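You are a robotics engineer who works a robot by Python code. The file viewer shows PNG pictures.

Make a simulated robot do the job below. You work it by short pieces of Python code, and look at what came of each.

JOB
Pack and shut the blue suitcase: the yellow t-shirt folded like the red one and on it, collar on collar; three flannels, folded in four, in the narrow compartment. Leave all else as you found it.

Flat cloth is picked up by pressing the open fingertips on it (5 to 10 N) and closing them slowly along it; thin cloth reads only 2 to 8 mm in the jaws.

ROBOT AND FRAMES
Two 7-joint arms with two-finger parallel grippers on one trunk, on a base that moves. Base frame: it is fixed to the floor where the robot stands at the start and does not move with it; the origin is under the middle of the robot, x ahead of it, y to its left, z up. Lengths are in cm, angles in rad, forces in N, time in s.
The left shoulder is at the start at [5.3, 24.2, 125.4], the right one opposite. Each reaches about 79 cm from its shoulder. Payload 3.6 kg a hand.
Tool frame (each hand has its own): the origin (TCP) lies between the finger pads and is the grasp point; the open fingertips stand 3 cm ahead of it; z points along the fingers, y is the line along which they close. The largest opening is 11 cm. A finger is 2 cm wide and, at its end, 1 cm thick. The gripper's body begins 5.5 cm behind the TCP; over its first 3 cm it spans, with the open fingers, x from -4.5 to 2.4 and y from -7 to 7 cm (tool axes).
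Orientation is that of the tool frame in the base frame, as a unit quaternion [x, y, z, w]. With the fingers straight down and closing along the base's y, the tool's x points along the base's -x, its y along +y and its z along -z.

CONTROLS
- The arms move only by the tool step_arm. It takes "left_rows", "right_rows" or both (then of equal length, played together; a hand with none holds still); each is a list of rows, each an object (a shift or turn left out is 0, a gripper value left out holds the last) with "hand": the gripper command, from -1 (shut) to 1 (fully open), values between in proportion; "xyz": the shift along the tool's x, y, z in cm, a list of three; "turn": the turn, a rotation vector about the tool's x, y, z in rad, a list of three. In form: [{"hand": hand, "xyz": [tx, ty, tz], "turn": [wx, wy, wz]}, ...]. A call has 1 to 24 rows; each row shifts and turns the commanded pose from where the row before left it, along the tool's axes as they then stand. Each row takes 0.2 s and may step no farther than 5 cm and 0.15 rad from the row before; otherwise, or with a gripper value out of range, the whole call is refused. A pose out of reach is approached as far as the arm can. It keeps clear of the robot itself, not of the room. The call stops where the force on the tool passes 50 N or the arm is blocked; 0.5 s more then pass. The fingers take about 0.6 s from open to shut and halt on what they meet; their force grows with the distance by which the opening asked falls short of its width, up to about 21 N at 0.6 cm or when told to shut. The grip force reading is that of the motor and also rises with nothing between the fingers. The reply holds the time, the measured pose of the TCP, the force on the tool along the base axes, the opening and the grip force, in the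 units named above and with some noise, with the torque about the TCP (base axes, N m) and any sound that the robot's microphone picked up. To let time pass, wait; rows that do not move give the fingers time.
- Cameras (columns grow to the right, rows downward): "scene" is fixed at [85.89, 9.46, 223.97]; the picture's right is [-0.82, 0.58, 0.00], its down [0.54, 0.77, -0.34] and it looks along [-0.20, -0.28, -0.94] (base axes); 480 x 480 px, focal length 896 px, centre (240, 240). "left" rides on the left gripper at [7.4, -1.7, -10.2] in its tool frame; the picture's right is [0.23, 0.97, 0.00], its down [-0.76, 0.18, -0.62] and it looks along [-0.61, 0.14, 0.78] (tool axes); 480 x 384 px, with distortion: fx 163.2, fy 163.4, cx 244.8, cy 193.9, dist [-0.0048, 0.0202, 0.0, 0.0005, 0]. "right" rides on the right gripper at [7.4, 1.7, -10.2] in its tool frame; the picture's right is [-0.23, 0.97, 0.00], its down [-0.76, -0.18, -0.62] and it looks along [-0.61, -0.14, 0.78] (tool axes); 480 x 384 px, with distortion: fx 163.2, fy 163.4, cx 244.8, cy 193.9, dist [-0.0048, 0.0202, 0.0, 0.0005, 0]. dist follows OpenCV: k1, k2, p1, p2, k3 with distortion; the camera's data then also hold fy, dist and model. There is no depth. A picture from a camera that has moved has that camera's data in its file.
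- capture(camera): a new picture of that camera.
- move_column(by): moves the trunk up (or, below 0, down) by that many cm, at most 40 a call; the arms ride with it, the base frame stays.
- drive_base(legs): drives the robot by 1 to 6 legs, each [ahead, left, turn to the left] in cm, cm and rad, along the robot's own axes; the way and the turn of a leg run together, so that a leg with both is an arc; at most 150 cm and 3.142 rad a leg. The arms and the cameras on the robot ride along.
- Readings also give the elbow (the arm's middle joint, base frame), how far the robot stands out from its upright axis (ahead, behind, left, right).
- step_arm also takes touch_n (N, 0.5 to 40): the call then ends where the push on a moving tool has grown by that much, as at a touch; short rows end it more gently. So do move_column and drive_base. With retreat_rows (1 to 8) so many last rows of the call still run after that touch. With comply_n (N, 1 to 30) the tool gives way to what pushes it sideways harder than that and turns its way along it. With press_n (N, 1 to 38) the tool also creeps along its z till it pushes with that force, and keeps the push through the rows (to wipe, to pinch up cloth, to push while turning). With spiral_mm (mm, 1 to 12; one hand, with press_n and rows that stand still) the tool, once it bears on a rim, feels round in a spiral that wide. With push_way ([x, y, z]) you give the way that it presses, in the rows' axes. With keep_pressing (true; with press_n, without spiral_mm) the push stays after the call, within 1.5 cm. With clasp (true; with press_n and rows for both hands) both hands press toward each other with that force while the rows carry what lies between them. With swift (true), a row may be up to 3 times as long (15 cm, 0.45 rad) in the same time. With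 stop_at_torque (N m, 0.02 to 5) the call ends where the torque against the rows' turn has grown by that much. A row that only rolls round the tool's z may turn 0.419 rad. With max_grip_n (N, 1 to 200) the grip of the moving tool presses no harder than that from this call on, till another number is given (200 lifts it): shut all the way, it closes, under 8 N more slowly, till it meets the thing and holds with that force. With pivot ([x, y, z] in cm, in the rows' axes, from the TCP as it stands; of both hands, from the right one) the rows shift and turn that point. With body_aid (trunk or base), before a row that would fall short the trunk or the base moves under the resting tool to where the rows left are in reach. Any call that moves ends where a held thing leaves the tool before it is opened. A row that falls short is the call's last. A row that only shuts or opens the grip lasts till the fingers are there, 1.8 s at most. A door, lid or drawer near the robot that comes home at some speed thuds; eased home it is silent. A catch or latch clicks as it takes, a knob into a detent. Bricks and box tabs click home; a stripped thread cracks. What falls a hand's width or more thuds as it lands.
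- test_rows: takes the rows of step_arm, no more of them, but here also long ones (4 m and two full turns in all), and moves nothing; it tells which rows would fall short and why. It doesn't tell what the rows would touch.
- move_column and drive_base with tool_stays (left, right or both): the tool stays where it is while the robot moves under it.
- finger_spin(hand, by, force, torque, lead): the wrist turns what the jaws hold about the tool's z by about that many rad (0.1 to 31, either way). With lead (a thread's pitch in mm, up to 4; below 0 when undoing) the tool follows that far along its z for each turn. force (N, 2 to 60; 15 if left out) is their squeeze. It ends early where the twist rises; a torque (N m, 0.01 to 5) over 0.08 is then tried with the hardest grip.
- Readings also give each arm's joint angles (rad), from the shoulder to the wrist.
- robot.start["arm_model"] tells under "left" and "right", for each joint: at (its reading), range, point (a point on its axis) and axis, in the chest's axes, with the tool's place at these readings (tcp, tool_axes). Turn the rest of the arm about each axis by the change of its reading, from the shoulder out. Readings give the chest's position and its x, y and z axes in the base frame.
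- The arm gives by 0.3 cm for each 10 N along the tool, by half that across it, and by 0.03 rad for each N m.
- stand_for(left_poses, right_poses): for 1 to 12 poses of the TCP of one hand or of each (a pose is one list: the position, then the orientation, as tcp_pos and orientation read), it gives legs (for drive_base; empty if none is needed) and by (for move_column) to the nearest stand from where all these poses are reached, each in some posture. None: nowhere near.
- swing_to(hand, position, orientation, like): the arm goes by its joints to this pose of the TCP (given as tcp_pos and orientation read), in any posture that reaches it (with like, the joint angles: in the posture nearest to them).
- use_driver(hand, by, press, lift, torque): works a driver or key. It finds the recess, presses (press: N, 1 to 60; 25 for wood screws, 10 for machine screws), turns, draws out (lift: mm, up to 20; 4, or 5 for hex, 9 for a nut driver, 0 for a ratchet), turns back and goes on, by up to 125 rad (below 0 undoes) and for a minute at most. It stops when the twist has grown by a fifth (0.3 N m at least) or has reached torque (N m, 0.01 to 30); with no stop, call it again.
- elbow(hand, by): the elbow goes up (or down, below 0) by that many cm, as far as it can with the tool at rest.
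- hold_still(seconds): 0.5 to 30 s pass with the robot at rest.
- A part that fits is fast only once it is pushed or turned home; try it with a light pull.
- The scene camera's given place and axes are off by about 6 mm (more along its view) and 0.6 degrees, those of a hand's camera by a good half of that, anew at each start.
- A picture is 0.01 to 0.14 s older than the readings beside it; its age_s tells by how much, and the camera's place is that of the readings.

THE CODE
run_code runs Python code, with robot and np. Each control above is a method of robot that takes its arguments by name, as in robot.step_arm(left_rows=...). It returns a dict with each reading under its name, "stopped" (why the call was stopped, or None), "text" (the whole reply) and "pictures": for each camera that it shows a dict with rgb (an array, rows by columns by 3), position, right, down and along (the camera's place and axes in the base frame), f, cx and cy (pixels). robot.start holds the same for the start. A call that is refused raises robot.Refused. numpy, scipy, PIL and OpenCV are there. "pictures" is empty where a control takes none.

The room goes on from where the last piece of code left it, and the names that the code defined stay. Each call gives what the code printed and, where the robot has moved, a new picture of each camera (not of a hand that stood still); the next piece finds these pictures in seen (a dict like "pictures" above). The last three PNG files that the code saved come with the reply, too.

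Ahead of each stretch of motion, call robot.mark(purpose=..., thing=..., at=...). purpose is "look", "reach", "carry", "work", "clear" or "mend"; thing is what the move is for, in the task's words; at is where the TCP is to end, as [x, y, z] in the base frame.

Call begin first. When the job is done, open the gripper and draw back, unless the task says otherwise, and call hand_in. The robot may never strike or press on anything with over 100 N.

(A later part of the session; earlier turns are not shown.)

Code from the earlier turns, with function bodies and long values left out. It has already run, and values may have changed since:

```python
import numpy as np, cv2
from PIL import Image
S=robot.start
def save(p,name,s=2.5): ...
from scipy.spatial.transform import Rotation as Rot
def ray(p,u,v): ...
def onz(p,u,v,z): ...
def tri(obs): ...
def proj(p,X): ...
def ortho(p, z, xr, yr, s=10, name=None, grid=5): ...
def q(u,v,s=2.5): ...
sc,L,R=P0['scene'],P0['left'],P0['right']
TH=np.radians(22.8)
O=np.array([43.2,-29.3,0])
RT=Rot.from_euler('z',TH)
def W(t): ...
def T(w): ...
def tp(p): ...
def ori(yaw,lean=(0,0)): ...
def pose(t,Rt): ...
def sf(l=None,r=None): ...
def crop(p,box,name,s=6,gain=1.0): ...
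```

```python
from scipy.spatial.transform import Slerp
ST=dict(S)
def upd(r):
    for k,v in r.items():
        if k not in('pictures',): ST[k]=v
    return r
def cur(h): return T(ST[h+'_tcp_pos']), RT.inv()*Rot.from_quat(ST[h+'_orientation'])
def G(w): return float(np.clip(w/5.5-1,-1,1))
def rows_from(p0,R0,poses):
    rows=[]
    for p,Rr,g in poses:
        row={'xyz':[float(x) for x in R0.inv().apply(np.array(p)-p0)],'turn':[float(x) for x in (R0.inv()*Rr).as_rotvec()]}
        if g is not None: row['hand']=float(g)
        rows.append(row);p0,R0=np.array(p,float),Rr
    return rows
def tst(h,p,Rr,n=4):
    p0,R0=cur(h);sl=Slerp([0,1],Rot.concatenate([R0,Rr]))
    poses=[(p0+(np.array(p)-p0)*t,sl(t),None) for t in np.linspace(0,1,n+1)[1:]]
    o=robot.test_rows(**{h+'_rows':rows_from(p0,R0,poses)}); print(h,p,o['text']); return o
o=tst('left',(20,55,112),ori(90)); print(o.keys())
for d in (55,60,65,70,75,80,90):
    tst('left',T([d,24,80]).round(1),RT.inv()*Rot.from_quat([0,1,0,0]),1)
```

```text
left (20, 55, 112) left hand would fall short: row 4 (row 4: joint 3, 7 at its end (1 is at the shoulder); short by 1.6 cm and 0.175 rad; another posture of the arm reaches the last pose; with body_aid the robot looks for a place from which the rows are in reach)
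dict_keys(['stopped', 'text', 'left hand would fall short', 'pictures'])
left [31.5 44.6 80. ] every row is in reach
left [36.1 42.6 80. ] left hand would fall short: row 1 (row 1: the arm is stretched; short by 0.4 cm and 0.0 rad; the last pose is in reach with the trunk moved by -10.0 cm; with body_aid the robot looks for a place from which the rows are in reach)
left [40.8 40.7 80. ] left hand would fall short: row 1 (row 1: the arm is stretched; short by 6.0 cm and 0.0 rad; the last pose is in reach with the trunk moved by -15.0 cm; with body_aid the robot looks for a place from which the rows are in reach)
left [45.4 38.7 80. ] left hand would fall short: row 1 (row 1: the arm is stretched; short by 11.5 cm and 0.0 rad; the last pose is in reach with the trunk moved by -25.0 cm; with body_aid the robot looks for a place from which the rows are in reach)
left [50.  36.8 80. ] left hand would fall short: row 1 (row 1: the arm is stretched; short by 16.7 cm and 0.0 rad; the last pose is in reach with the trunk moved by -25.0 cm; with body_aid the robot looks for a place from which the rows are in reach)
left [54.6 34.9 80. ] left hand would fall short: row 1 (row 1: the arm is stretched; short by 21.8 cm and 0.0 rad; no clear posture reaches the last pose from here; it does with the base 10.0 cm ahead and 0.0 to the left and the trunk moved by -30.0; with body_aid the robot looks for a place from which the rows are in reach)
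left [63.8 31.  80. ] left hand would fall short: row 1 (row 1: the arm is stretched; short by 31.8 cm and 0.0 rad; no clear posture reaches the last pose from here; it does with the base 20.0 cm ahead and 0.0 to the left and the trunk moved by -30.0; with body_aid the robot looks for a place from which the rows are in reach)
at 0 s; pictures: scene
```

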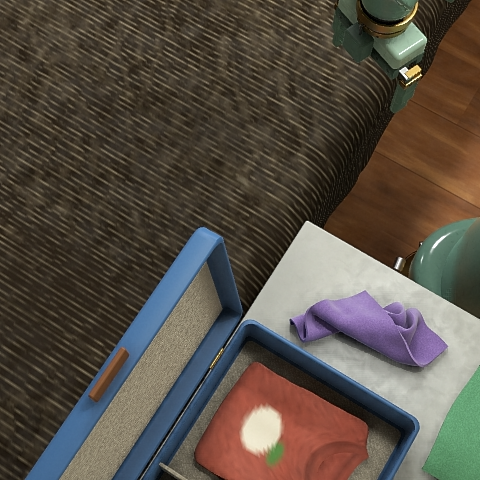

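```python
from scipy.optimize import least_squares
AM=S['arm_model']
def fk(h,qq):
    m=AM[h];Rm=np.eye(3);t=np.zeros(3);pts=[]
    for i in range(7):
        p=np.array(m['point'][i]);a=np.array(m['axis'][i]);a=a/np.linalg.norm(a)
        pts.append(Rm@p+t)
        Ri=Rot.from_rotvec(a*(qq[i]-m['at'][i])).as_matrix()
        t=t+Rm@(p-Ri@p);Rm=Rm@Ri
    return Rm@np.array(m['tcp'])+t,Rm@np.array(m['tool_axes']).T,pts
def chest_now(): return T(ST['chest position']), RT.inv().as_matrix()@np.array(ST['chest axes']).T
def chest_at(a,b,hd,fx,z,pitch):
    Rz=Rot.from_euler('z',hd,degrees=True)
    return np.array([a,b,z])+Rz.apply([fx,0,0]),(Rz*Rot.from_euler('y',pitch)).as_matrix()
def ik(h,p,Rr,ch,q0,wq=0.02):
    c,C=ch;pc=C.T@(np.array(p)-c);Rc=C.T@Rr.as_matrix();rg=np.array(AM[h]['range']);q0=np.clip(q0,rg[:,0]+1e-3,rg[:,1]-1e-3)
    def f(x):
        a,b,_=fk(h,x);return np.r_[a-pc,20*Rot.from_matrix(Rc.T@b).as_rotvec(),wq*(x-q0)]
    s=least_squares(f,q0,bounds=(rg[:,0],rg[:,1]),max_nfev=60)
    return s.x,np.linalg.norm(s.fun[:6]),C@fk(h,s.x)[2][3]+c
def sols(h,p,Rr,ch,n=14):
    rg=np.array(AM[h]['range']);rs=np.random.RandomState(0);out=[]
    for i in range(n):
        x,e,el=ik(h,p,Rr,ch,rs.uniform(rg[:,0],rg[:,1]))
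        if e<0.2: out.append((x,el))
    for x,el in sorted(out,key=lambda t:(t[0][5]>0,t[1][2])): print('   ',x.round(2),el.round(0))
ch=chest_at(-24,72,0,12,108,0.3)
for h,p in(('left',(43,106,80)),('right',(43,68,80))):
    for yaw in (90,-90):
        print(h,p,yaw);sols(h,p,ori(yaw),ch)
```

```text
left (43, 106, 80) 90
    [ 1.52 -0.29  1.18  1.06 -0.47 -2.02  1.55] [19. 90. 98.]
    [ 1.47  0.64 -1.07  1.06  1.83 -1.99  2.56] [ 15. 113.  98.]
    [ 1.76 -0.33  1.67  1.06 -1.04 -1.68  1.34] [ 20.  89. 104.]
    [ 1.98 -0.26  2.13  1.06 -1.55 -1.38  1.26] [ 21.  91. 109.]
    [ 1.27 -0.08  0.53  1.06  1.69  2.45 -2.96] [17. 95. 92.]
    [ 1.38 -0.21  0.85  1.06  1.49  2.25 -2.97] [18. 92. 94.]
    [ 1.38  0.59 -0.86  1.06 -2.86  2.12 -2.02] [ 15. 112.  96.]
    [ 1.38  0.59 -0.86  1.06 -2.86  2.12 -2.02] [ 15. 112.  96.]
    [ 1.71  0.69 -1.56  1.06 -2.16  1.71 -1.72] [ 15. 114. 103.]
    [ 1.71  0.69 -1.57  1.06 -2.16  1.71 -1.72] [ 15. 114. 103.]
    [ 1.85  0.68 -1.84  1.06 -1.91  1.56 -1.66] [ 16. 114. 106.]
left (43, 106, 80) -90
    [ 1.3   0.52 -0.63  1.06  1.64 -2.26 -0.54] [ 15. 110.  94.]
    [ 1.42  0.61 -0.94  1.06  1.78 -2.07 -0.56] [ 15. 112.  97.]
    [ 1.55 -0.3   1.23  1.06 -0.53 -1.98 -1.62] [19. 90. 99.]
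    [ 1.88 -0.3   1.91  1.06 -1.3  -1.53 -1.86] [ 20.  90. 107.]
    [ 1.21  0.31 -0.19  1.06  2.52  2.51  0.59] [ 15. 105.  91.]
    [ 1.3  -0.12  0.63  1.06  1.62  2.39  0.17] [17. 94. 93.]
    [ 1.54  0.67 -1.22  1.06 -2.48  1.91  1.31] [ 15. 113. 100.]
    [ 1.97  0.63 -2.12  1.06 -1.65  1.42  1.51] [ 17. 113. 109.]
    [ 2.11 -0.14  2.46  1.06  0.52  1.19  0.65] [ 21.  94. 113.]
right (43, 68, 80) 90
    [ 1.31 -0.28 -0.27  0.81  0.96 -2.33 -0.31] [17. 57. 94.]
    [ 1.3  -0.4   0.03  0.81  0.6  -2.32 -0.46] [16. 60. 94.]
    [ 1.3  -0.4   0.03  0.81  0.6  -2.32 -0.46] [16. 60. 94.]
    [ 1.41 -0.11 -0.72  0.81  1.39 -2.22 -0.19] [18. 53. 96.]
    [ 1.33 -0.23 -0.39  0.81  2.51  2.32  1.17] [17. 56. 94.]
    [ 1.3  -0.4   0.03  0.81  2.04  2.32  0.98] [16. 60. 94.]
    [ 1.67  0.03 -1.47  0.81 -2.35  1.81  1.78] [ 21.  50. 102.]
    [ 1.88 -0.01 -2.01  0.81 -1.69  1.51  1.9 ] [ 21.  51. 107.]
right (43, 68, 80) -90
    [ 1.31 -0.27 -0.28  0.81  0.96 -2.34  2.84] [17. 57. 94.]
    [ 1.3  -0.4   0.03  0.81  0.6  -2.32  2.68] [16. 60. 94.]
    [ 1.6   0.01 -1.29  0.81  1.81 -1.92  2.95] [ 20.  50. 100.]
    [ 1.3  -0.4   0.03  0.81  2.04  2.32 -2.16] [16. 60. 94.]
    [ 1.3  -0.4   0.03  0.81  2.04  2.32 -2.16] [16. 60. 94.]
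    [ 1.52 -0.02 -1.07  0.81 -2.86  2.05 -1.55] [20. 51. 98.]
    [ 1.6   0.02 -1.29  0.81 -2.57  1.92 -1.43] [ 20.  50. 100.]
    [ 1.78  0.03 -1.73  0.81 -2.03  1.66 -1.28] [ 21.  50. 104.]
    [ 1.89 -0.01 -2.02  0.81 -1.67  1.5  -1.24] [ 21.  51. 107.]
at 0 s; pictures: none, as the robot has not moved
```

```python
from scipy.interpolate import CubicSpline, PchipInterpolator
def plan(way,step=4.0,rstep=0.13,n=None,ease=True,start=None):
    """way: {hand:[(pos,Rot,width or None),...]} same count per hand; smooth path through the points"""
    hs=list(way);K=len(way[hs[0]]);D={}
    for h in hs:
        p0,R0=start[h] if start else cur(h)
        D[h]=(np.array([p0]+[np.array(w[0],float) for w in way[h]]),[R0]+[w[1] for w in way[h]])
    seg=np.array([max(max(np.linalg.norm(D[h][0][i+1]-D[h][0][i])/step,(D[h][1][i].inv()*D[h][1][i+1]).magnitude()/rstep) for h in hs) for i in range(K)])
    seg=np.maximum(seg,0.3);s=np.r_[0,np.cumsum(seg)]
    N=n or int(np.ceil(s[-1]*(1.15 if ease else 1.0)))
    while True:
        u=np.linspace(0,1,N+1)[1:]
        if ease: u=u-0.35*np.sin(2*np.pi*u)/(2*np.pi)*0.5
        t=np.clip(u*s[-1],0,s[-1]);out={};ok=True
        for h in hs:
            Pp=PchipInterpolator(s,D[h][0])(t);sl=Slerp(s,Rot.concatenate(D[h][1]))
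            ws=[w[2] if len(w)>2 else None for w in way[h]];poses=[]
            for j,tt in enumerate(t):
                i=min(np.searchsorted(s,tt-1e-9)-1,K-1);i=max(i,0)
                poses.append((Pp[j],sl(tt),None if ws[i] is None else G(ws[i])))
            rows=rows_from(D[h][0][0],D[h][1][0],poses);out[h+'_rows']=rows
            if max(np.linalg.norm(r['xyz']) for r in rows)>4.95 or max(np.linalg.norm(r['turn']) for r in rows)>0.148: ok=False
        if ok: return out
        N+=1
def rep(r=None):
    s=''
    for h in('left','right'):
        p,Rr=cur(h);z=Rr.apply([0,0,1]);x=Rr.apply([1,0,0])
        s+=f"{h}: p{p.round(1)} tip{(p+3*z).round(1)} z{z.round(2)} yaw{np.degrees(np.arctan2(-x[1],-x[0])):.0f} w{ST[h+'_gripper_width']} g{ST[h+'_grasp_force']} F{RT.inv().apply(ST[h+'_wrist_force']).round(1)} el{T(ST[h+'_elbow']).round(0)} q{np.round(ST[h+'_joint angles'],2)}\n"
    b=ST['robot x, y, heading']
    s+=f"base{T([b[0],b[1],0])[:2].round(1)} hd{np.degrees(b[2]-TH):.1f} chest{T(ST['chest position']).round(1)} pitch{-np.arcsin(ST['chest axes'][0][2]):.3f} travel{ST['trunk travel left (down, up)']} t{ST['time']}"
    if r is not None: s+=f" stopped:{r['stopped']}"
    print(s)
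def test(rows):
    n=len(next(iter(rows.values())))
    if n>24:
        k=int(np.ceil(n/24));new={}
        for key,rr in rows.items():
            p=np.zeros(3);Rr=Rot.identity();ps=[]
            for i,r in enumerate(rr):
                p=p+Rr.apply(r['xyz']);Rr=Rr*Rot.from_rotvec(r['turn'])
                if (n-1-i)%k==0: ps.append((p,Rr,r.get('hand')))
            new[key]=rows_from(np.zeros(3),Rot.identity(),ps)
        rows=new
    o=robot.test_rows(**rows);print('test',n,'rows:',o['text']);return 'every row is in reach' in o['text']
def run(rows,**kw):
    n=len(next(iter(rows.values())));k=int(np.ceil(n/24));m=int(np.ceil(n/k))
    for i in range(0,n,m):
        r=upd(robot.step_arm(**{key:v[i:i+m] for key,v in rows.items()},**kw))
        odd=[l for l in r['text'].split('\n') if not l.startswith(('left_','right_','time','trunk travel','robot x','stands out','chest'))]
        if odd: print(odd)
        if r['stopped']: break
    rep(r);return r
def mark(purpose,thing,t): robot.mark(purpose=purpose,thing=thing,at=[float(x) for x in W(t).round(1)])
def tipp(t,Rr): return np.array(t,float)-3*Rr.apply([0,0,1])   # TCP for a fingertip place
def cap(c): return tp(robot.capture(camera=c)['pictures'][c])
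RL=ori(0);RR=ori(0,(12,0))
rows=plan({'left':[(tipp((25,49.3,100),RL),RL,5),(tipp((25,49.3,77),RL),RL,5),(tipp((25,37,90),RL),RL,0)],'right':[(tipp((5,49.3,100),RR),RR,5),(tipp((5,49.3,77),RR),RR,5),(tipp((5,37,90),RR),RR,0)]})
test(rows)
rows=plan({'left':[(tipp((25,49.3,100),RL),RL,5)],'right':[(tipp((5,49.3,100),RR),RR,5)]})
test(rows)
```

```text
test 29 rows: every row is in reach
test 16 rows: every row is in reach
at 0 s; pictures: scene
```

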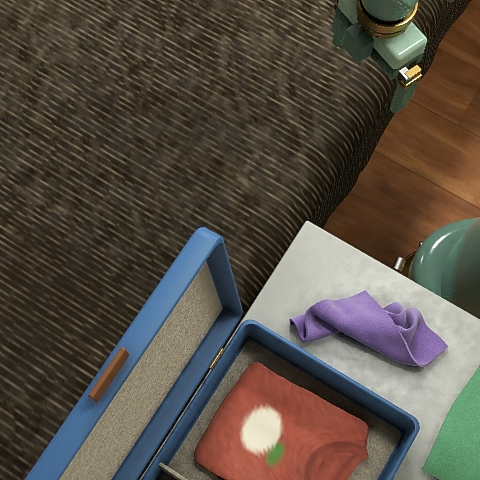

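```python
mark('reach','green flannel',(25,49.3,80))
rows=plan({'left':[((23,48,114),RL,5)],'right':[((2,33,112),RR,5)]})
if test(rows): r=run(rows)
L1=cap('left');R1=cap('right')
ortho(L1,77,(-20,85),(-15,135),8,'oL.png',10);ortho(R1,77,(-30,75),(-25,125),8,'oR.png',10);save(L1,'l.png')
```

```text
test 10 rows: every row is in reach
["left joints allow a turn about the tool's z of: [5.585, -1.396]", "right joints allow a turn about the tool's z of: [2.094, -5.76]"]
left: p[ 23.  48. 114.] tip[ 23.  48. 111.] z[-0.  0. -1.] yaw-0 w5.04 g0.0 F[ 0.1  0.1 -0.2] el[ 14.  76. 132.] q[ 1.96  0.86 -1.72  1.83  2.41 -1.95  2.  ]
right: p[  1.9  33.  112. ] tip[  2.5  33.  109.1] z[ 0.2   0.   -0.98] yaw-0 w4.99 g0.1 F[0.3 0.2 0.1] el[ -6.   4. 131.] q[ 1.86  0.2  -1.55  2.13  2.13 -1.83  2.12]
base[-28.5  43.8] hd-22.8 chest[-25.4  42.4 125.6] pitch0.093 travel[-36.9, 39.4] t2.6 stopped:None
at 3 s; pictures: scene, right, left, oL.png, oR.png, l.png
```

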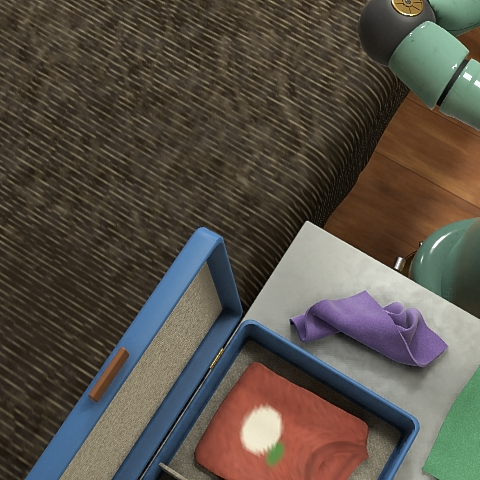

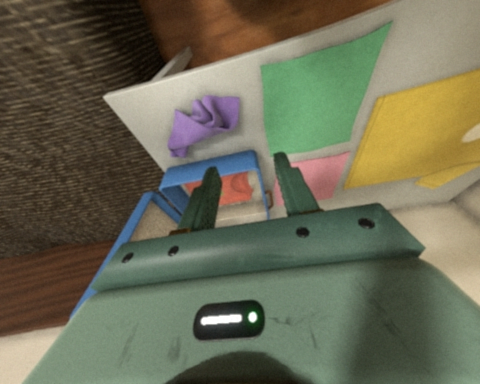

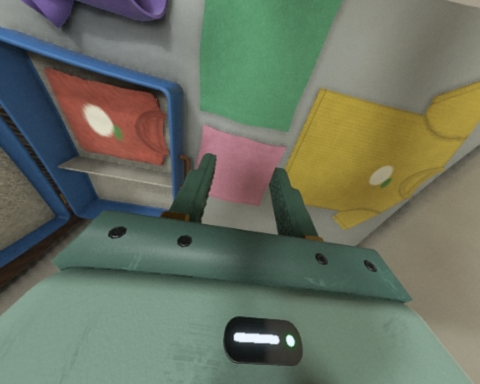

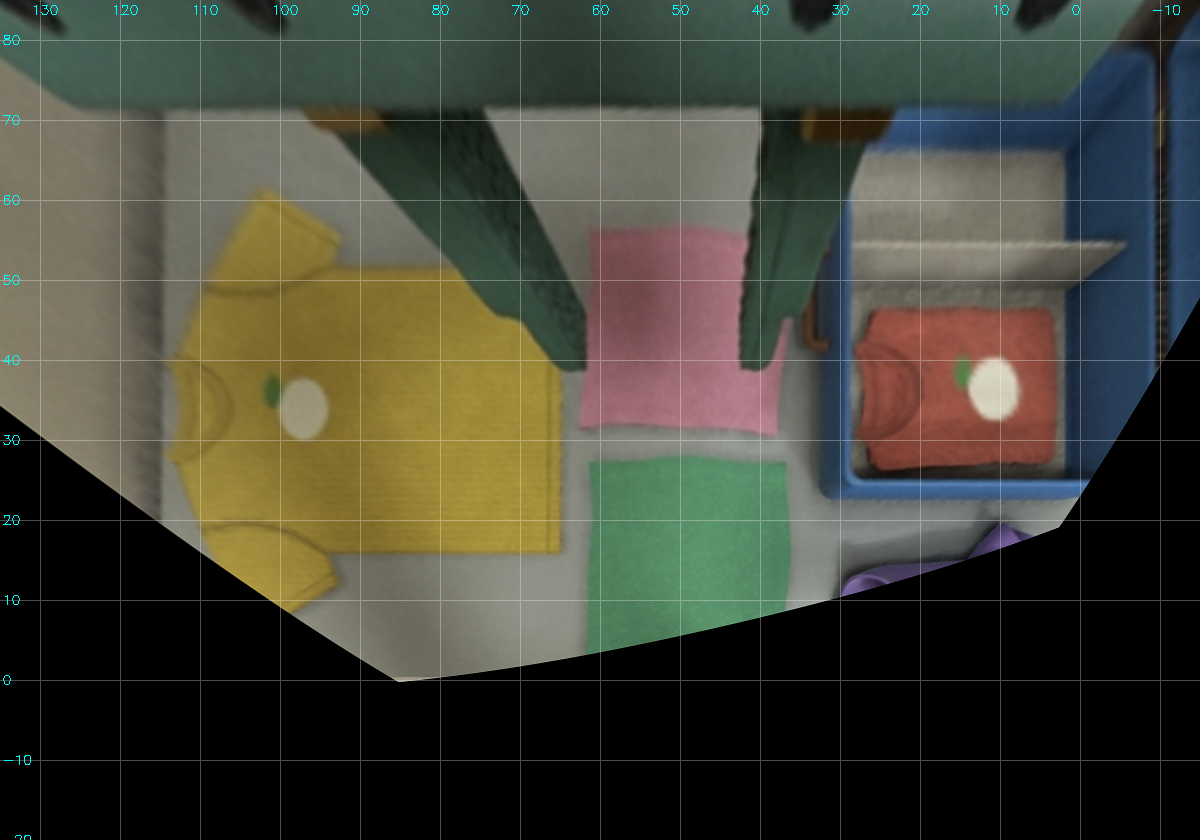

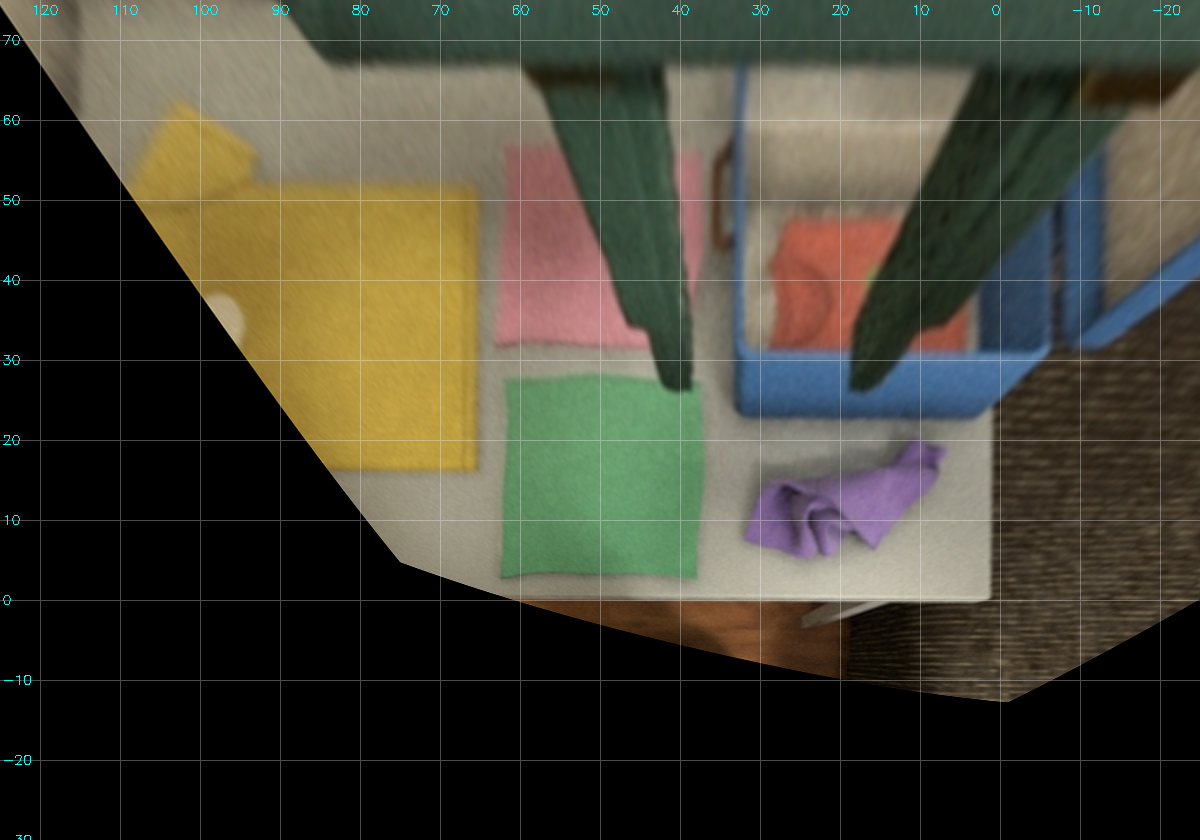

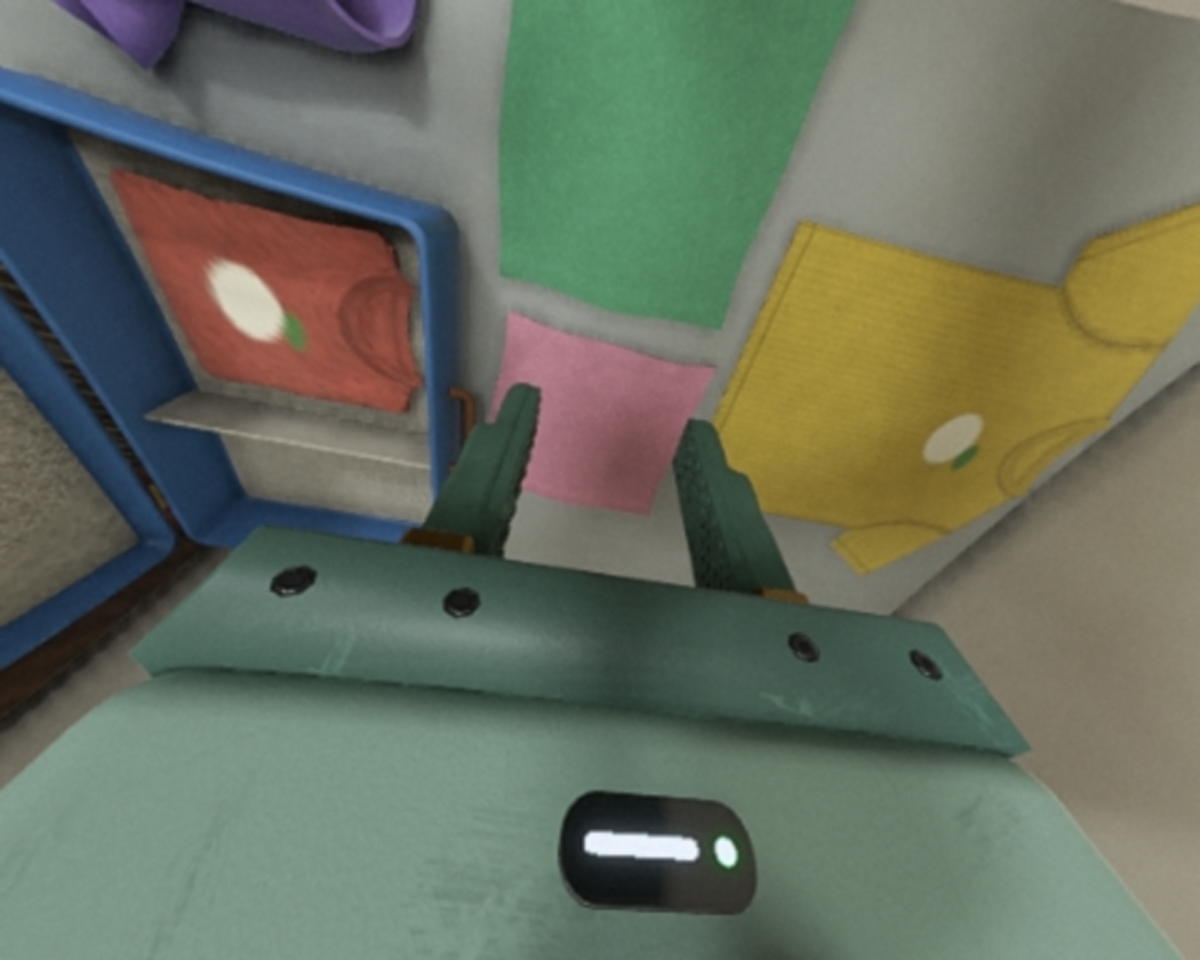

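```python
rows=plan({'left':[(tipp((25,49.2,86),RL),RL,5)],'right':[(tipp((5.3,49.6,86),RR),RR,5)]})
if test(rows): r=run(rows)
L2=cap('left');R2=cap('right')
ortho(L2,77,(-5,45),(25,75),16,'oL.png',5);ortho(R2,77,(-10,40),(25,75),16,'oR.png',5)
```

```text
test 9 rows: every row is in reach
["left joints allow a turn about the tool's z of: [4.712, -1.222]", "right joints allow a turn about the tool's z of: [0.873, -5.061]"]
left: p[25.  49.2 89.1] tip[25.  49.2 86.1] z[ 0.  0. -1.] yaw0 w5.04 g0.1 F[ 0.1  0.2 -0.2] el[ 15.  74. 118.] q[ 1.4   0.81 -1.74  1.64  1.76 -1.45  1.71]
right: p[ 4.8 49.6 88.9] tip[ 5.4 49.6 85.9] z[ 0.21 -0.01 -0.98] yaw0 w4.99 g0.1 F[0.1 0.3 0.1] el[ -4.  22. 114.] q[ 1.3  -0.36 -1.89  1.46  1.52 -1.62  2.05]
base[-28.5  43.8] hd-22.8 chest[-25.3  42.4 125.5] pitch0.094 travel[-36.9, 39.4] t5.8 stopped:None
at 6 s; pictures: scene, right, left, oL.png, oR.png
```

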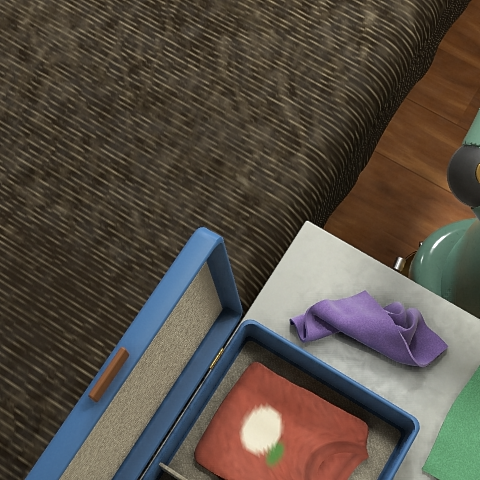

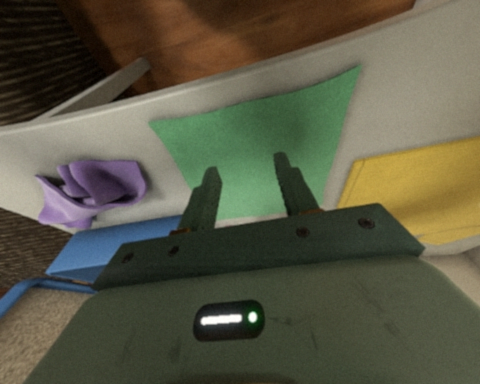

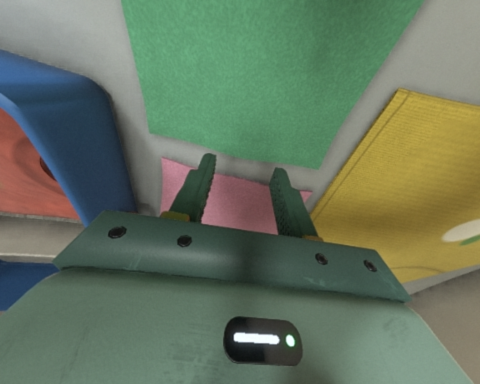

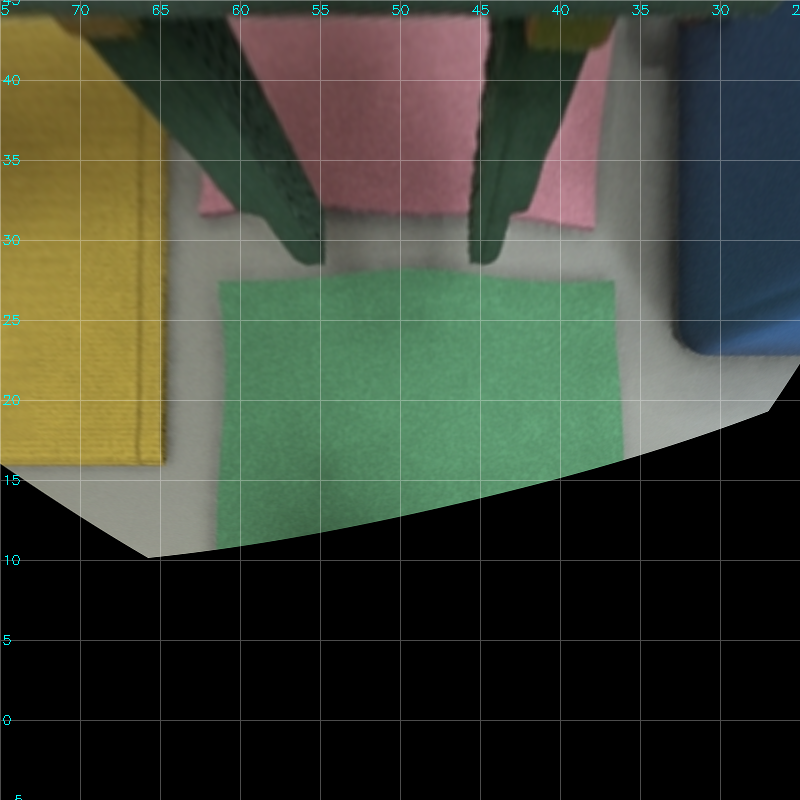

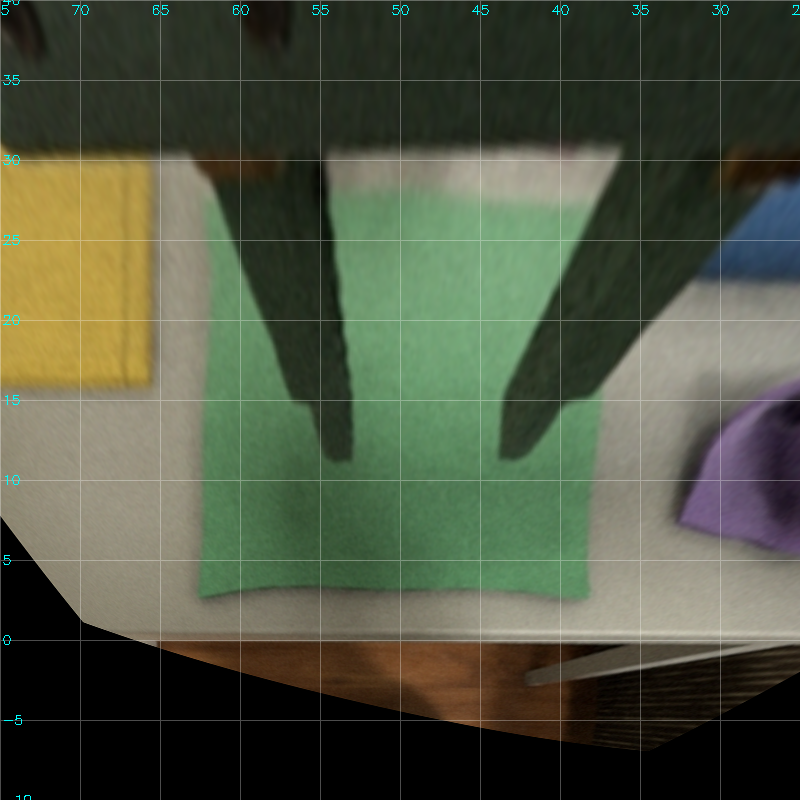

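```python
rows=plan({'left':[(tipp((25,48.85,78.3),RL),RL,5)],'right':[(tipp((5.5,50.25,78.3),RR),RR,5)]},step=2.5)
r=run(rows)
still=lambda n,g=None:[({'xyz':[0,0,0]} if g is None else {'hand':g,'xyz':[0,0,0]}) for _ in range(n)]
r=run({'left_rows':still(4),'right_rows':still(4)},press_n=7)
```

```text
["left joints allow a turn about the tool's z of: [4.538, -1.396]", "right joints allow a turn about the tool's z of: [1.222, -4.887]"]
left: p[25.  48.9 81.3] tip[25.  48.9 78.3] z[ 0. -0. -1.] yaw0 w5.04 g0.0 F[ 0.1 -0.1 -0.1] el[ 14.  72. 114.] q[ 1.24  0.71 -1.75  1.46  1.63 -1.28  1.6 ]
right: p[ 4.9 50.3 81.2] tip[ 5.5 50.3 78.3] z[ 0.21  0.   -0.98] yaw0 w4.99 g0.0 F[ 0.   0.1 -0.2] el[ -7.  24. 108.] q[ 1.03 -0.37 -1.89  1.23  1.27 -1.55  1.87]
base[-28.5  43.8] hd-22.8 chest[-25.3  42.5 125.4] pitch0.094 travel[-36.9, 39.4] t7.1 stopped:None
["left joints allow a turn about the tool's z of: [4.538, -1.396]", "right joints allow a turn about the tool's z of: [1.222, -4.887]"]
left: p[25.  48.9 80.3] tip[25.  48.9 77.3] z[ 0. -0. -1.] yaw0 w5.04 g0.0 F[-0.  -0.1 -0.2] el[ 14.  71. 114.] q[ 1.22  0.7  -1.74  1.42  1.62 -1.26  1.58]
right: p[ 5.1 50.3 80.3] tip[ 5.7 50.3 77.4] z[ 0.21  0.   -0.98] yaw0 w4.99 g0.1 F[ 0.1 -0.   0.1] el[ -7.  24. 108.] q[ 1.01 -0.38 -1.9   1.19  1.25 -1.52  1.85]
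base[-28.5  43.8] hd-22.8 chest[-25.3  42.4 125.4] pitch0.094 travel[-36.9, 39.4] t8.3 stopped:None
at 8 s; pictures: scene, right, left
```

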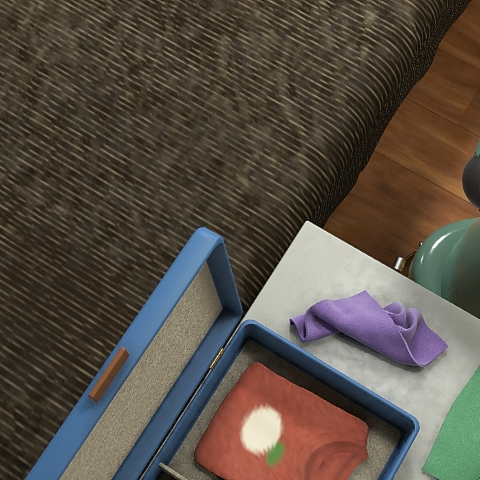

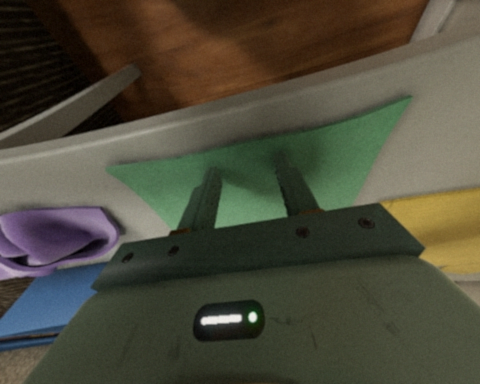

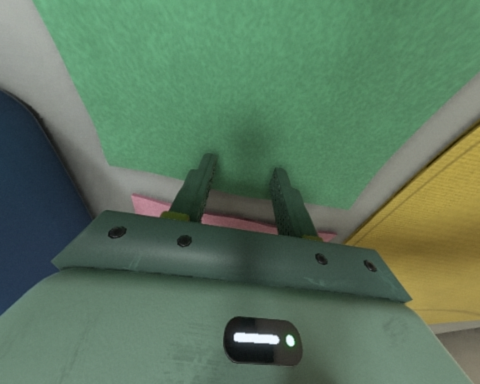

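```python
r=run({'left_rows':still(7),'right_rows':still(7)},press_n=7,keep_pressing=True)
```

```text
["left joints allow a turn about the tool's z of: [4.538, -1.396]", "right joints allow a turn about the tool's z of: [0.873, -4.712]"]
left: p[25.  48.8 79.5] tip[25.  48.8 76.5] z[ 0.01 -0.01 -1.  ] yaw0 w5.04 g0.1 F[0.3 0.6 5.4] el[ 14.  71. 113.] q[ 1.2   0.69 -1.74  1.4   1.6  -1.24  1.57]
right: p[ 5.2 50.3 79.6] tip[ 5.8 50.3 76.7] z[ 0.21  0.   -0.98] yaw0 w4.99 g0.1 F[-1.3 -1.6  7.6] el[ -8.  24. 107.] q[ 1.   -0.39 -1.9   1.16  1.23 -1.5   1.82]
base[-28.5  43.8] hd-22.8 chest[-25.4  42.4 125.5] pitch0.093 travel[-36.9, 39.4] t10.1 stopped:None
at 10 s; pictures: scene, right, left
```

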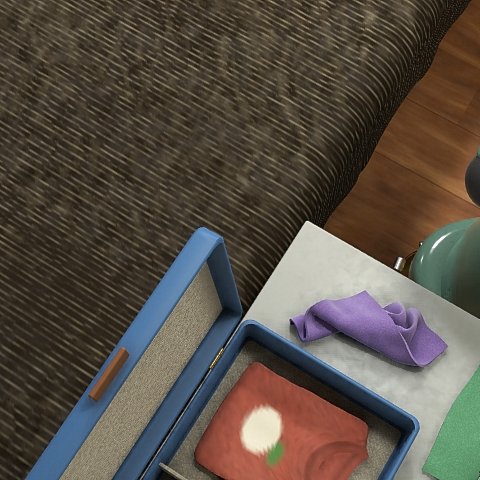

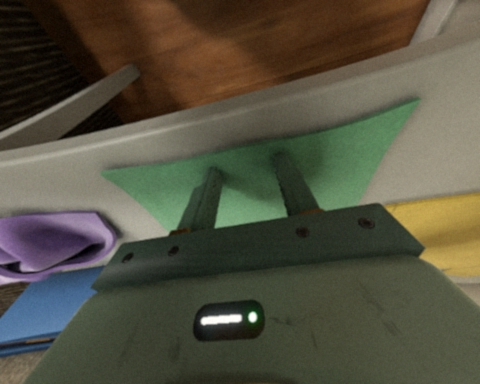

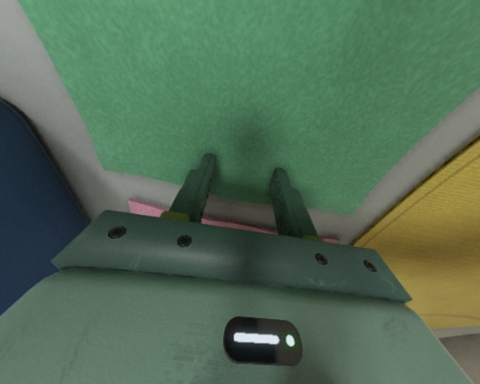

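```python
def closing(w0,dw=0.6):
    ws=list(np.arange(w0-dw,1.19,-dw))+[0,0]
    return [{'hand':G(w),'xyz':[0,0,0]} for w in ws]
r=run({'left_rows':closing(5),'right_rows':closing(5)},press_n=7)
a=cap('left');b=cap('right');save(a,'l.png',2);save(b,'r.png',2)
```

```text
["left joints allow a turn about the tool's z of: [4.538, -1.396]", "right joints allow a turn about the tool's z of: [0.873, -4.712]"]
left: p[25.  48.8 79.5] tip[25.  48.7 76.5] z[ 0.   -0.01 -1.  ] yaw0 w0.89 g18.9 F[-0.3  0.5  7.4] el[ 14.  71. 113.] q[ 1.2   0.68 -1.74  1.39  1.61 -1.24  1.56]
right: p[ 5.2 50.4 79.6] tip[ 5.8 50.4 76.7] z[ 0.2   0.01 -0.98] yaw-0 w0.98 g21.1 F[1.1 1.  8.7] el[ -8.  24. 107.] q[ 1.   -0.38 -1.9   1.16  1.23 -1.49  1.82]
base[-28.5  43.8] hd-22.8 chest[-25.4  42.5 125.5] pitch0.093 travel[-36.9, 39.4] t13.5 stopped:None
at 14 s; pictures: scene, right, left, l.png, r.png
```

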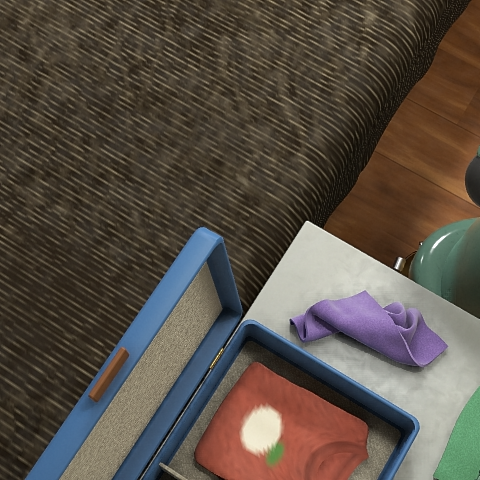

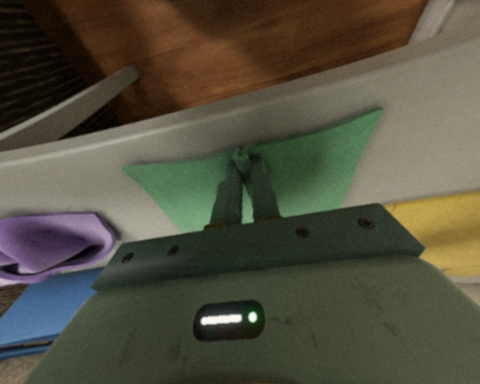

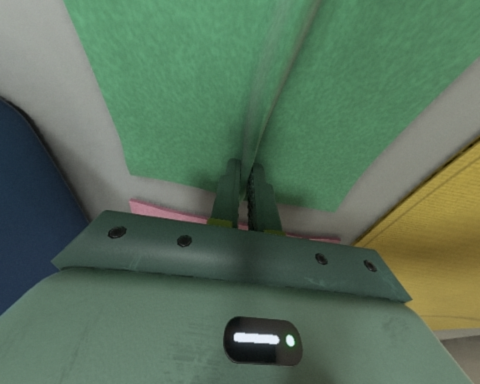

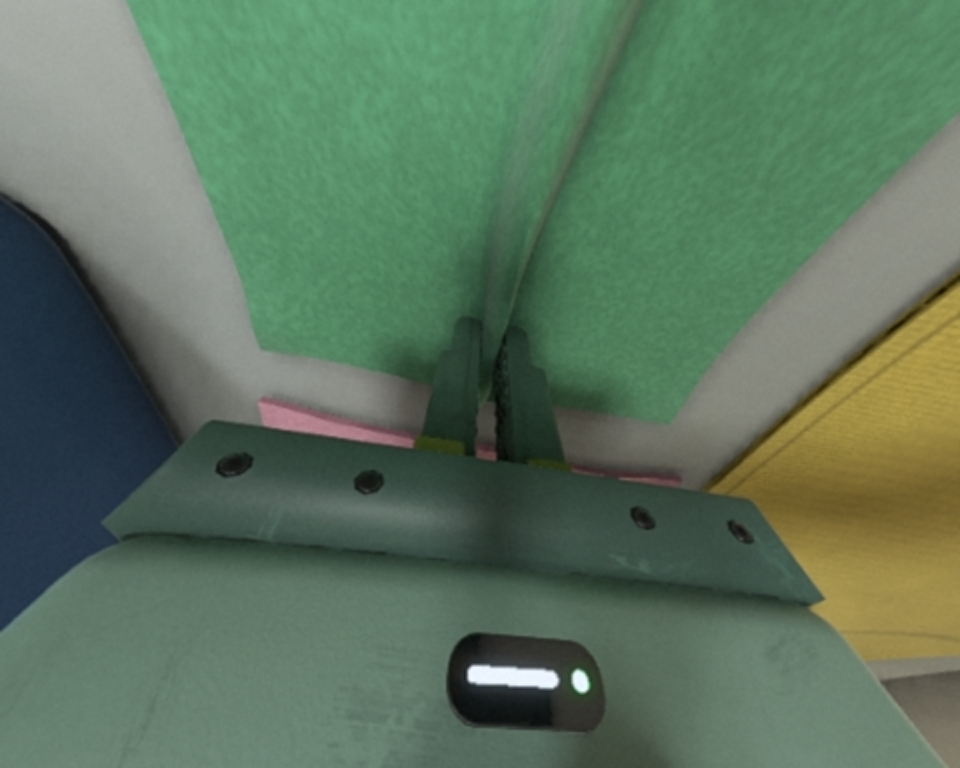

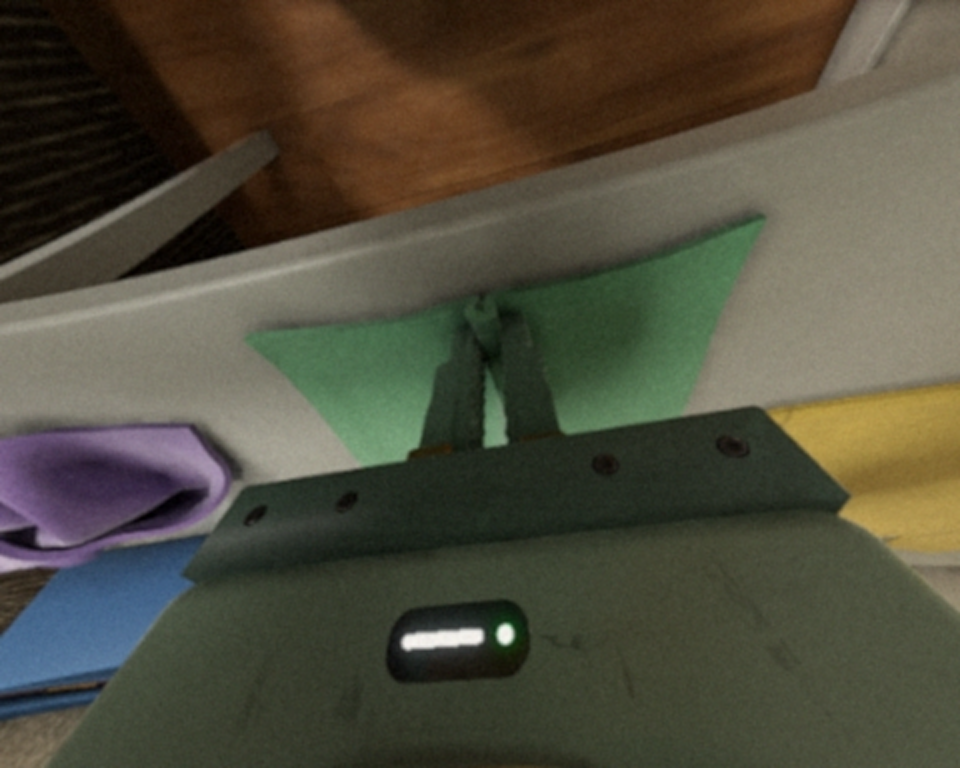

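```python
ZT=76.4
def both(ds,base,w=None,Rs=None):
    return {h:[(base[h][0]+np.array(d,float),(Rs[h] if Rs else base[h][1]),w) for d in ds] for h in base}
B0={'left':(cur('left')[0],RL),'right':(cur('right')[0],RR)}
mark('work','green flannel',B0['left'][0]+[0,1.5,1])
rows=plan(both([(0,-1,3.5),(0,-4.5,8.5),(0,-10,11.8)],B0),step=1.6)
r=run(rows)
a=cap('left');b=cap('right');save(a,'l.png',2);save(b,'r.png',2)
```

```text
["left joints allow a turn about the tool's z of: [4.887, -1.222]", "right joints allow a turn about the tool's z of: [1.047, -4.887]"]
left: p[25.  38.8 90.9] tip[25.  38.8 87.9] z[-0.  0. -1.] yaw-0 w0.79 g17.2 F[ 0.3  0.2 -0.2] el[ 16.  65. 118.] q[ 1.43  0.52 -1.7   1.44  1.85 -1.55  1.81]
right: p[ 5.3 40.3 91.2] tip[ 5.9 40.3 88.2] z[ 0.21 -0.   -0.98] yaw-0 w0.94 g19.9 F[ 0.1 -0.2 -0.5] el[ -5.  12. 113.] q[ 1.28 -0.04 -1.74  1.75  1.5  -1.78  2.02]
base[-28.5  43.8] hd-22.8 chest[-25.3  42.4 125.4] pitch0.094 travel[-36.9, 39.4] t16.4 stopped:None
at 17 s; pictures: scene, right, left, l.png, r.png
```

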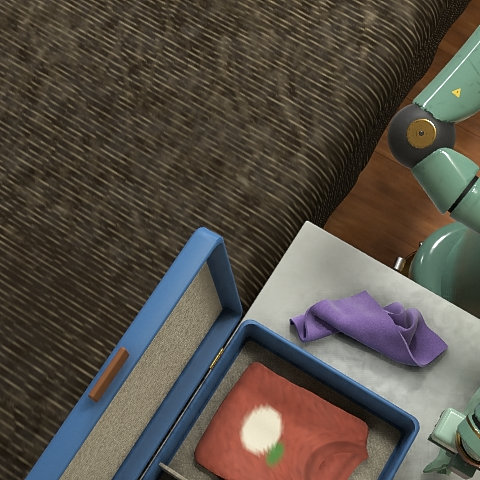

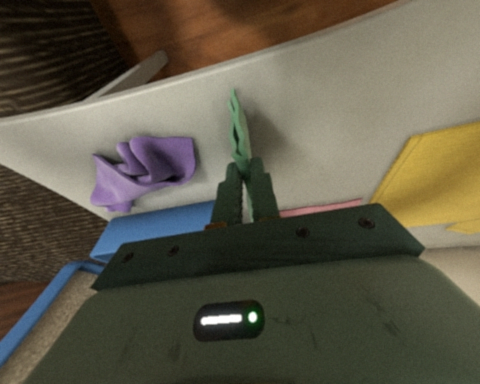

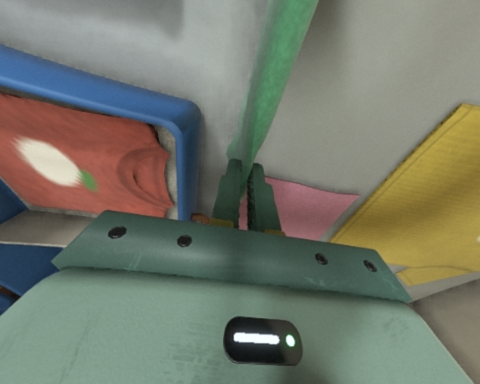

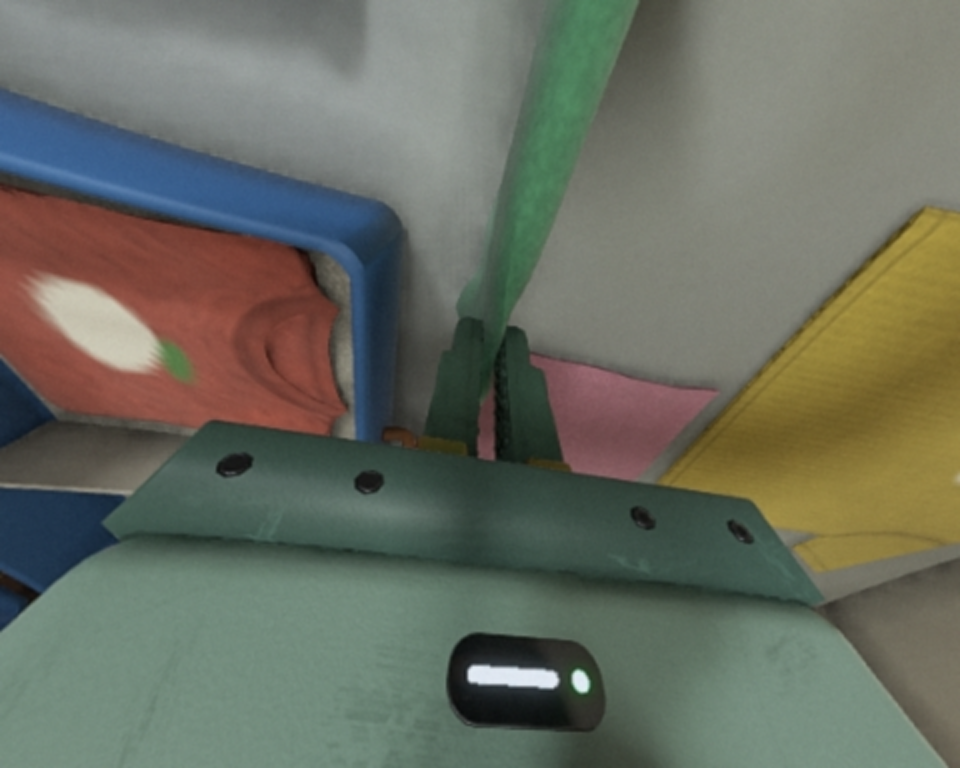

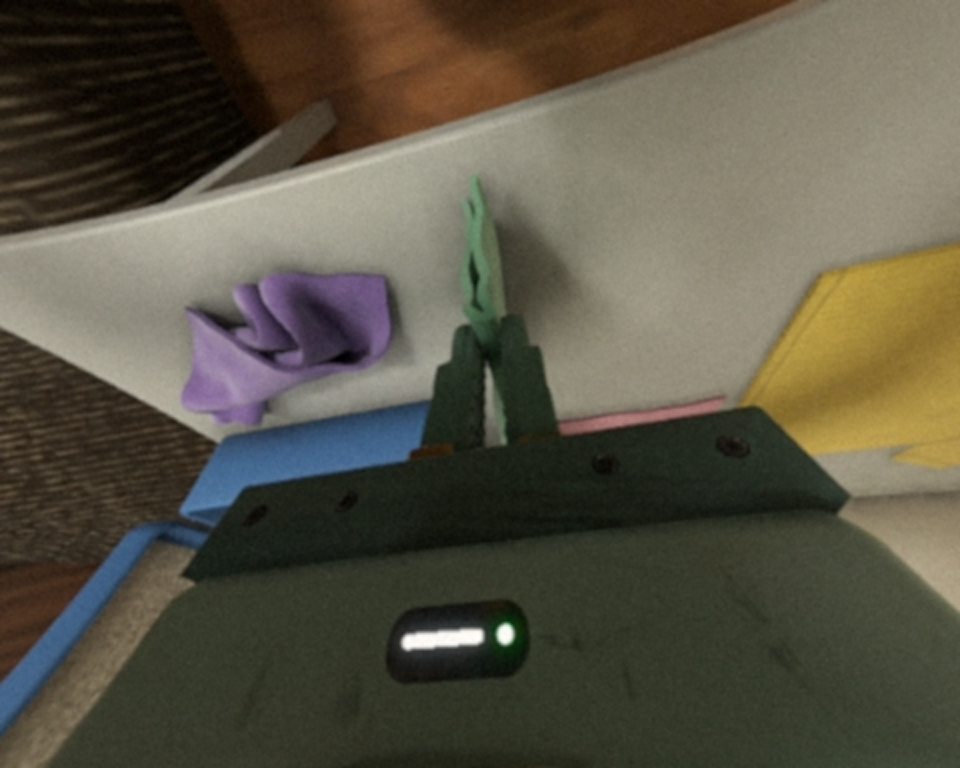

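```python
rows=plan(both([(0,-11,10.3),(0,-8,8.3),(0,-3.5,4.6),(0,0.3,1.4)],B0),step=1.4)
r=run(rows)
mark('clear','green flannel',B0['left'][0]+[3,1.5,12])
rows=plan(both([(0,1.5,5),(1,1.5,12)],{h:(B0[h][0],B0[h][1]) for h in B0},w=5),step=2.5)
for k in rows: rows[k]=still(2,G(4))+rows[k]
r=run(rows)
a=cap('left');b=cap('right')
ortho(a,76.8,(-5,45),(25,75),16,'oL.png',5);ortho(b,76.8,(-10,40),(25,75),16,'oR.png',5)
```

```text
["left joints allow a turn about the tool's z of: [4.538, -1.396]", "right joints allow a turn about the tool's z of: [1.047, -4.887]"]
left: p[25.  49.1 80.8] tip[25.  49.1 77.8] z[ 0.01 -0.   -1.  ] yaw0 w0.79 g17.6 F[-0.1 -0.2 -0.1] el[ 14.  72. 114.] q[ 1.23  0.71 -1.74  1.44  1.62 -1.27  1.6 ]
right: p[ 5.2 50.7 81. ] tip[ 5.8 50.7 78.1] z[ 0.21 -0.   -0.98] yaw-0 w0.94 g19.8 F[ 0.3 -0.  -0.1] el[ -8.  24. 107.] q[ 1.   -0.38 -1.87  1.19  1.24 -1.56  1.85]
base[-28.5  43.8] hd-22.8 chest[-25.3  42.5 125.6] pitch0.093 travel[-36.9, 39.4] t22.0 stopped:None
["left joints allow a turn about the tool's z of: [4.712, -1.396]", "right joints allow a turn about the tool's z of: [1.047, -4.887]"]
left: p[26.  50.2 91.6] tip[26.  50.2 88.6] z[-0.01  0.   -1.  ] yaw-1 w4.99 g0.1 F[-0.1 -0.1 -0.2] el[ 14.  75. 120.] q[ 1.42  0.84 -1.7   1.65  1.83 -1.52  1.67]
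right: p[ 6.2 51.9 91.6] tip[ 6.8 51.9 88.7] z[ 0.21  0.   -0.98] yaw0 w5.04 g0.1 F[ 0.3 -0.  -0.4] el[ -5.  24. 112.] q[ 1.17 -0.41 -1.7   1.37  1.49 -1.84  1.99]
base[-28.5  43.8] hd-22.8 chest[-25.3  42.5 125.6] pitch0.093 travel[-36.9, 39.4] t24.3 stopped:None
at 24 s; pictures: scene, right, left, oL.png, oR.png
```

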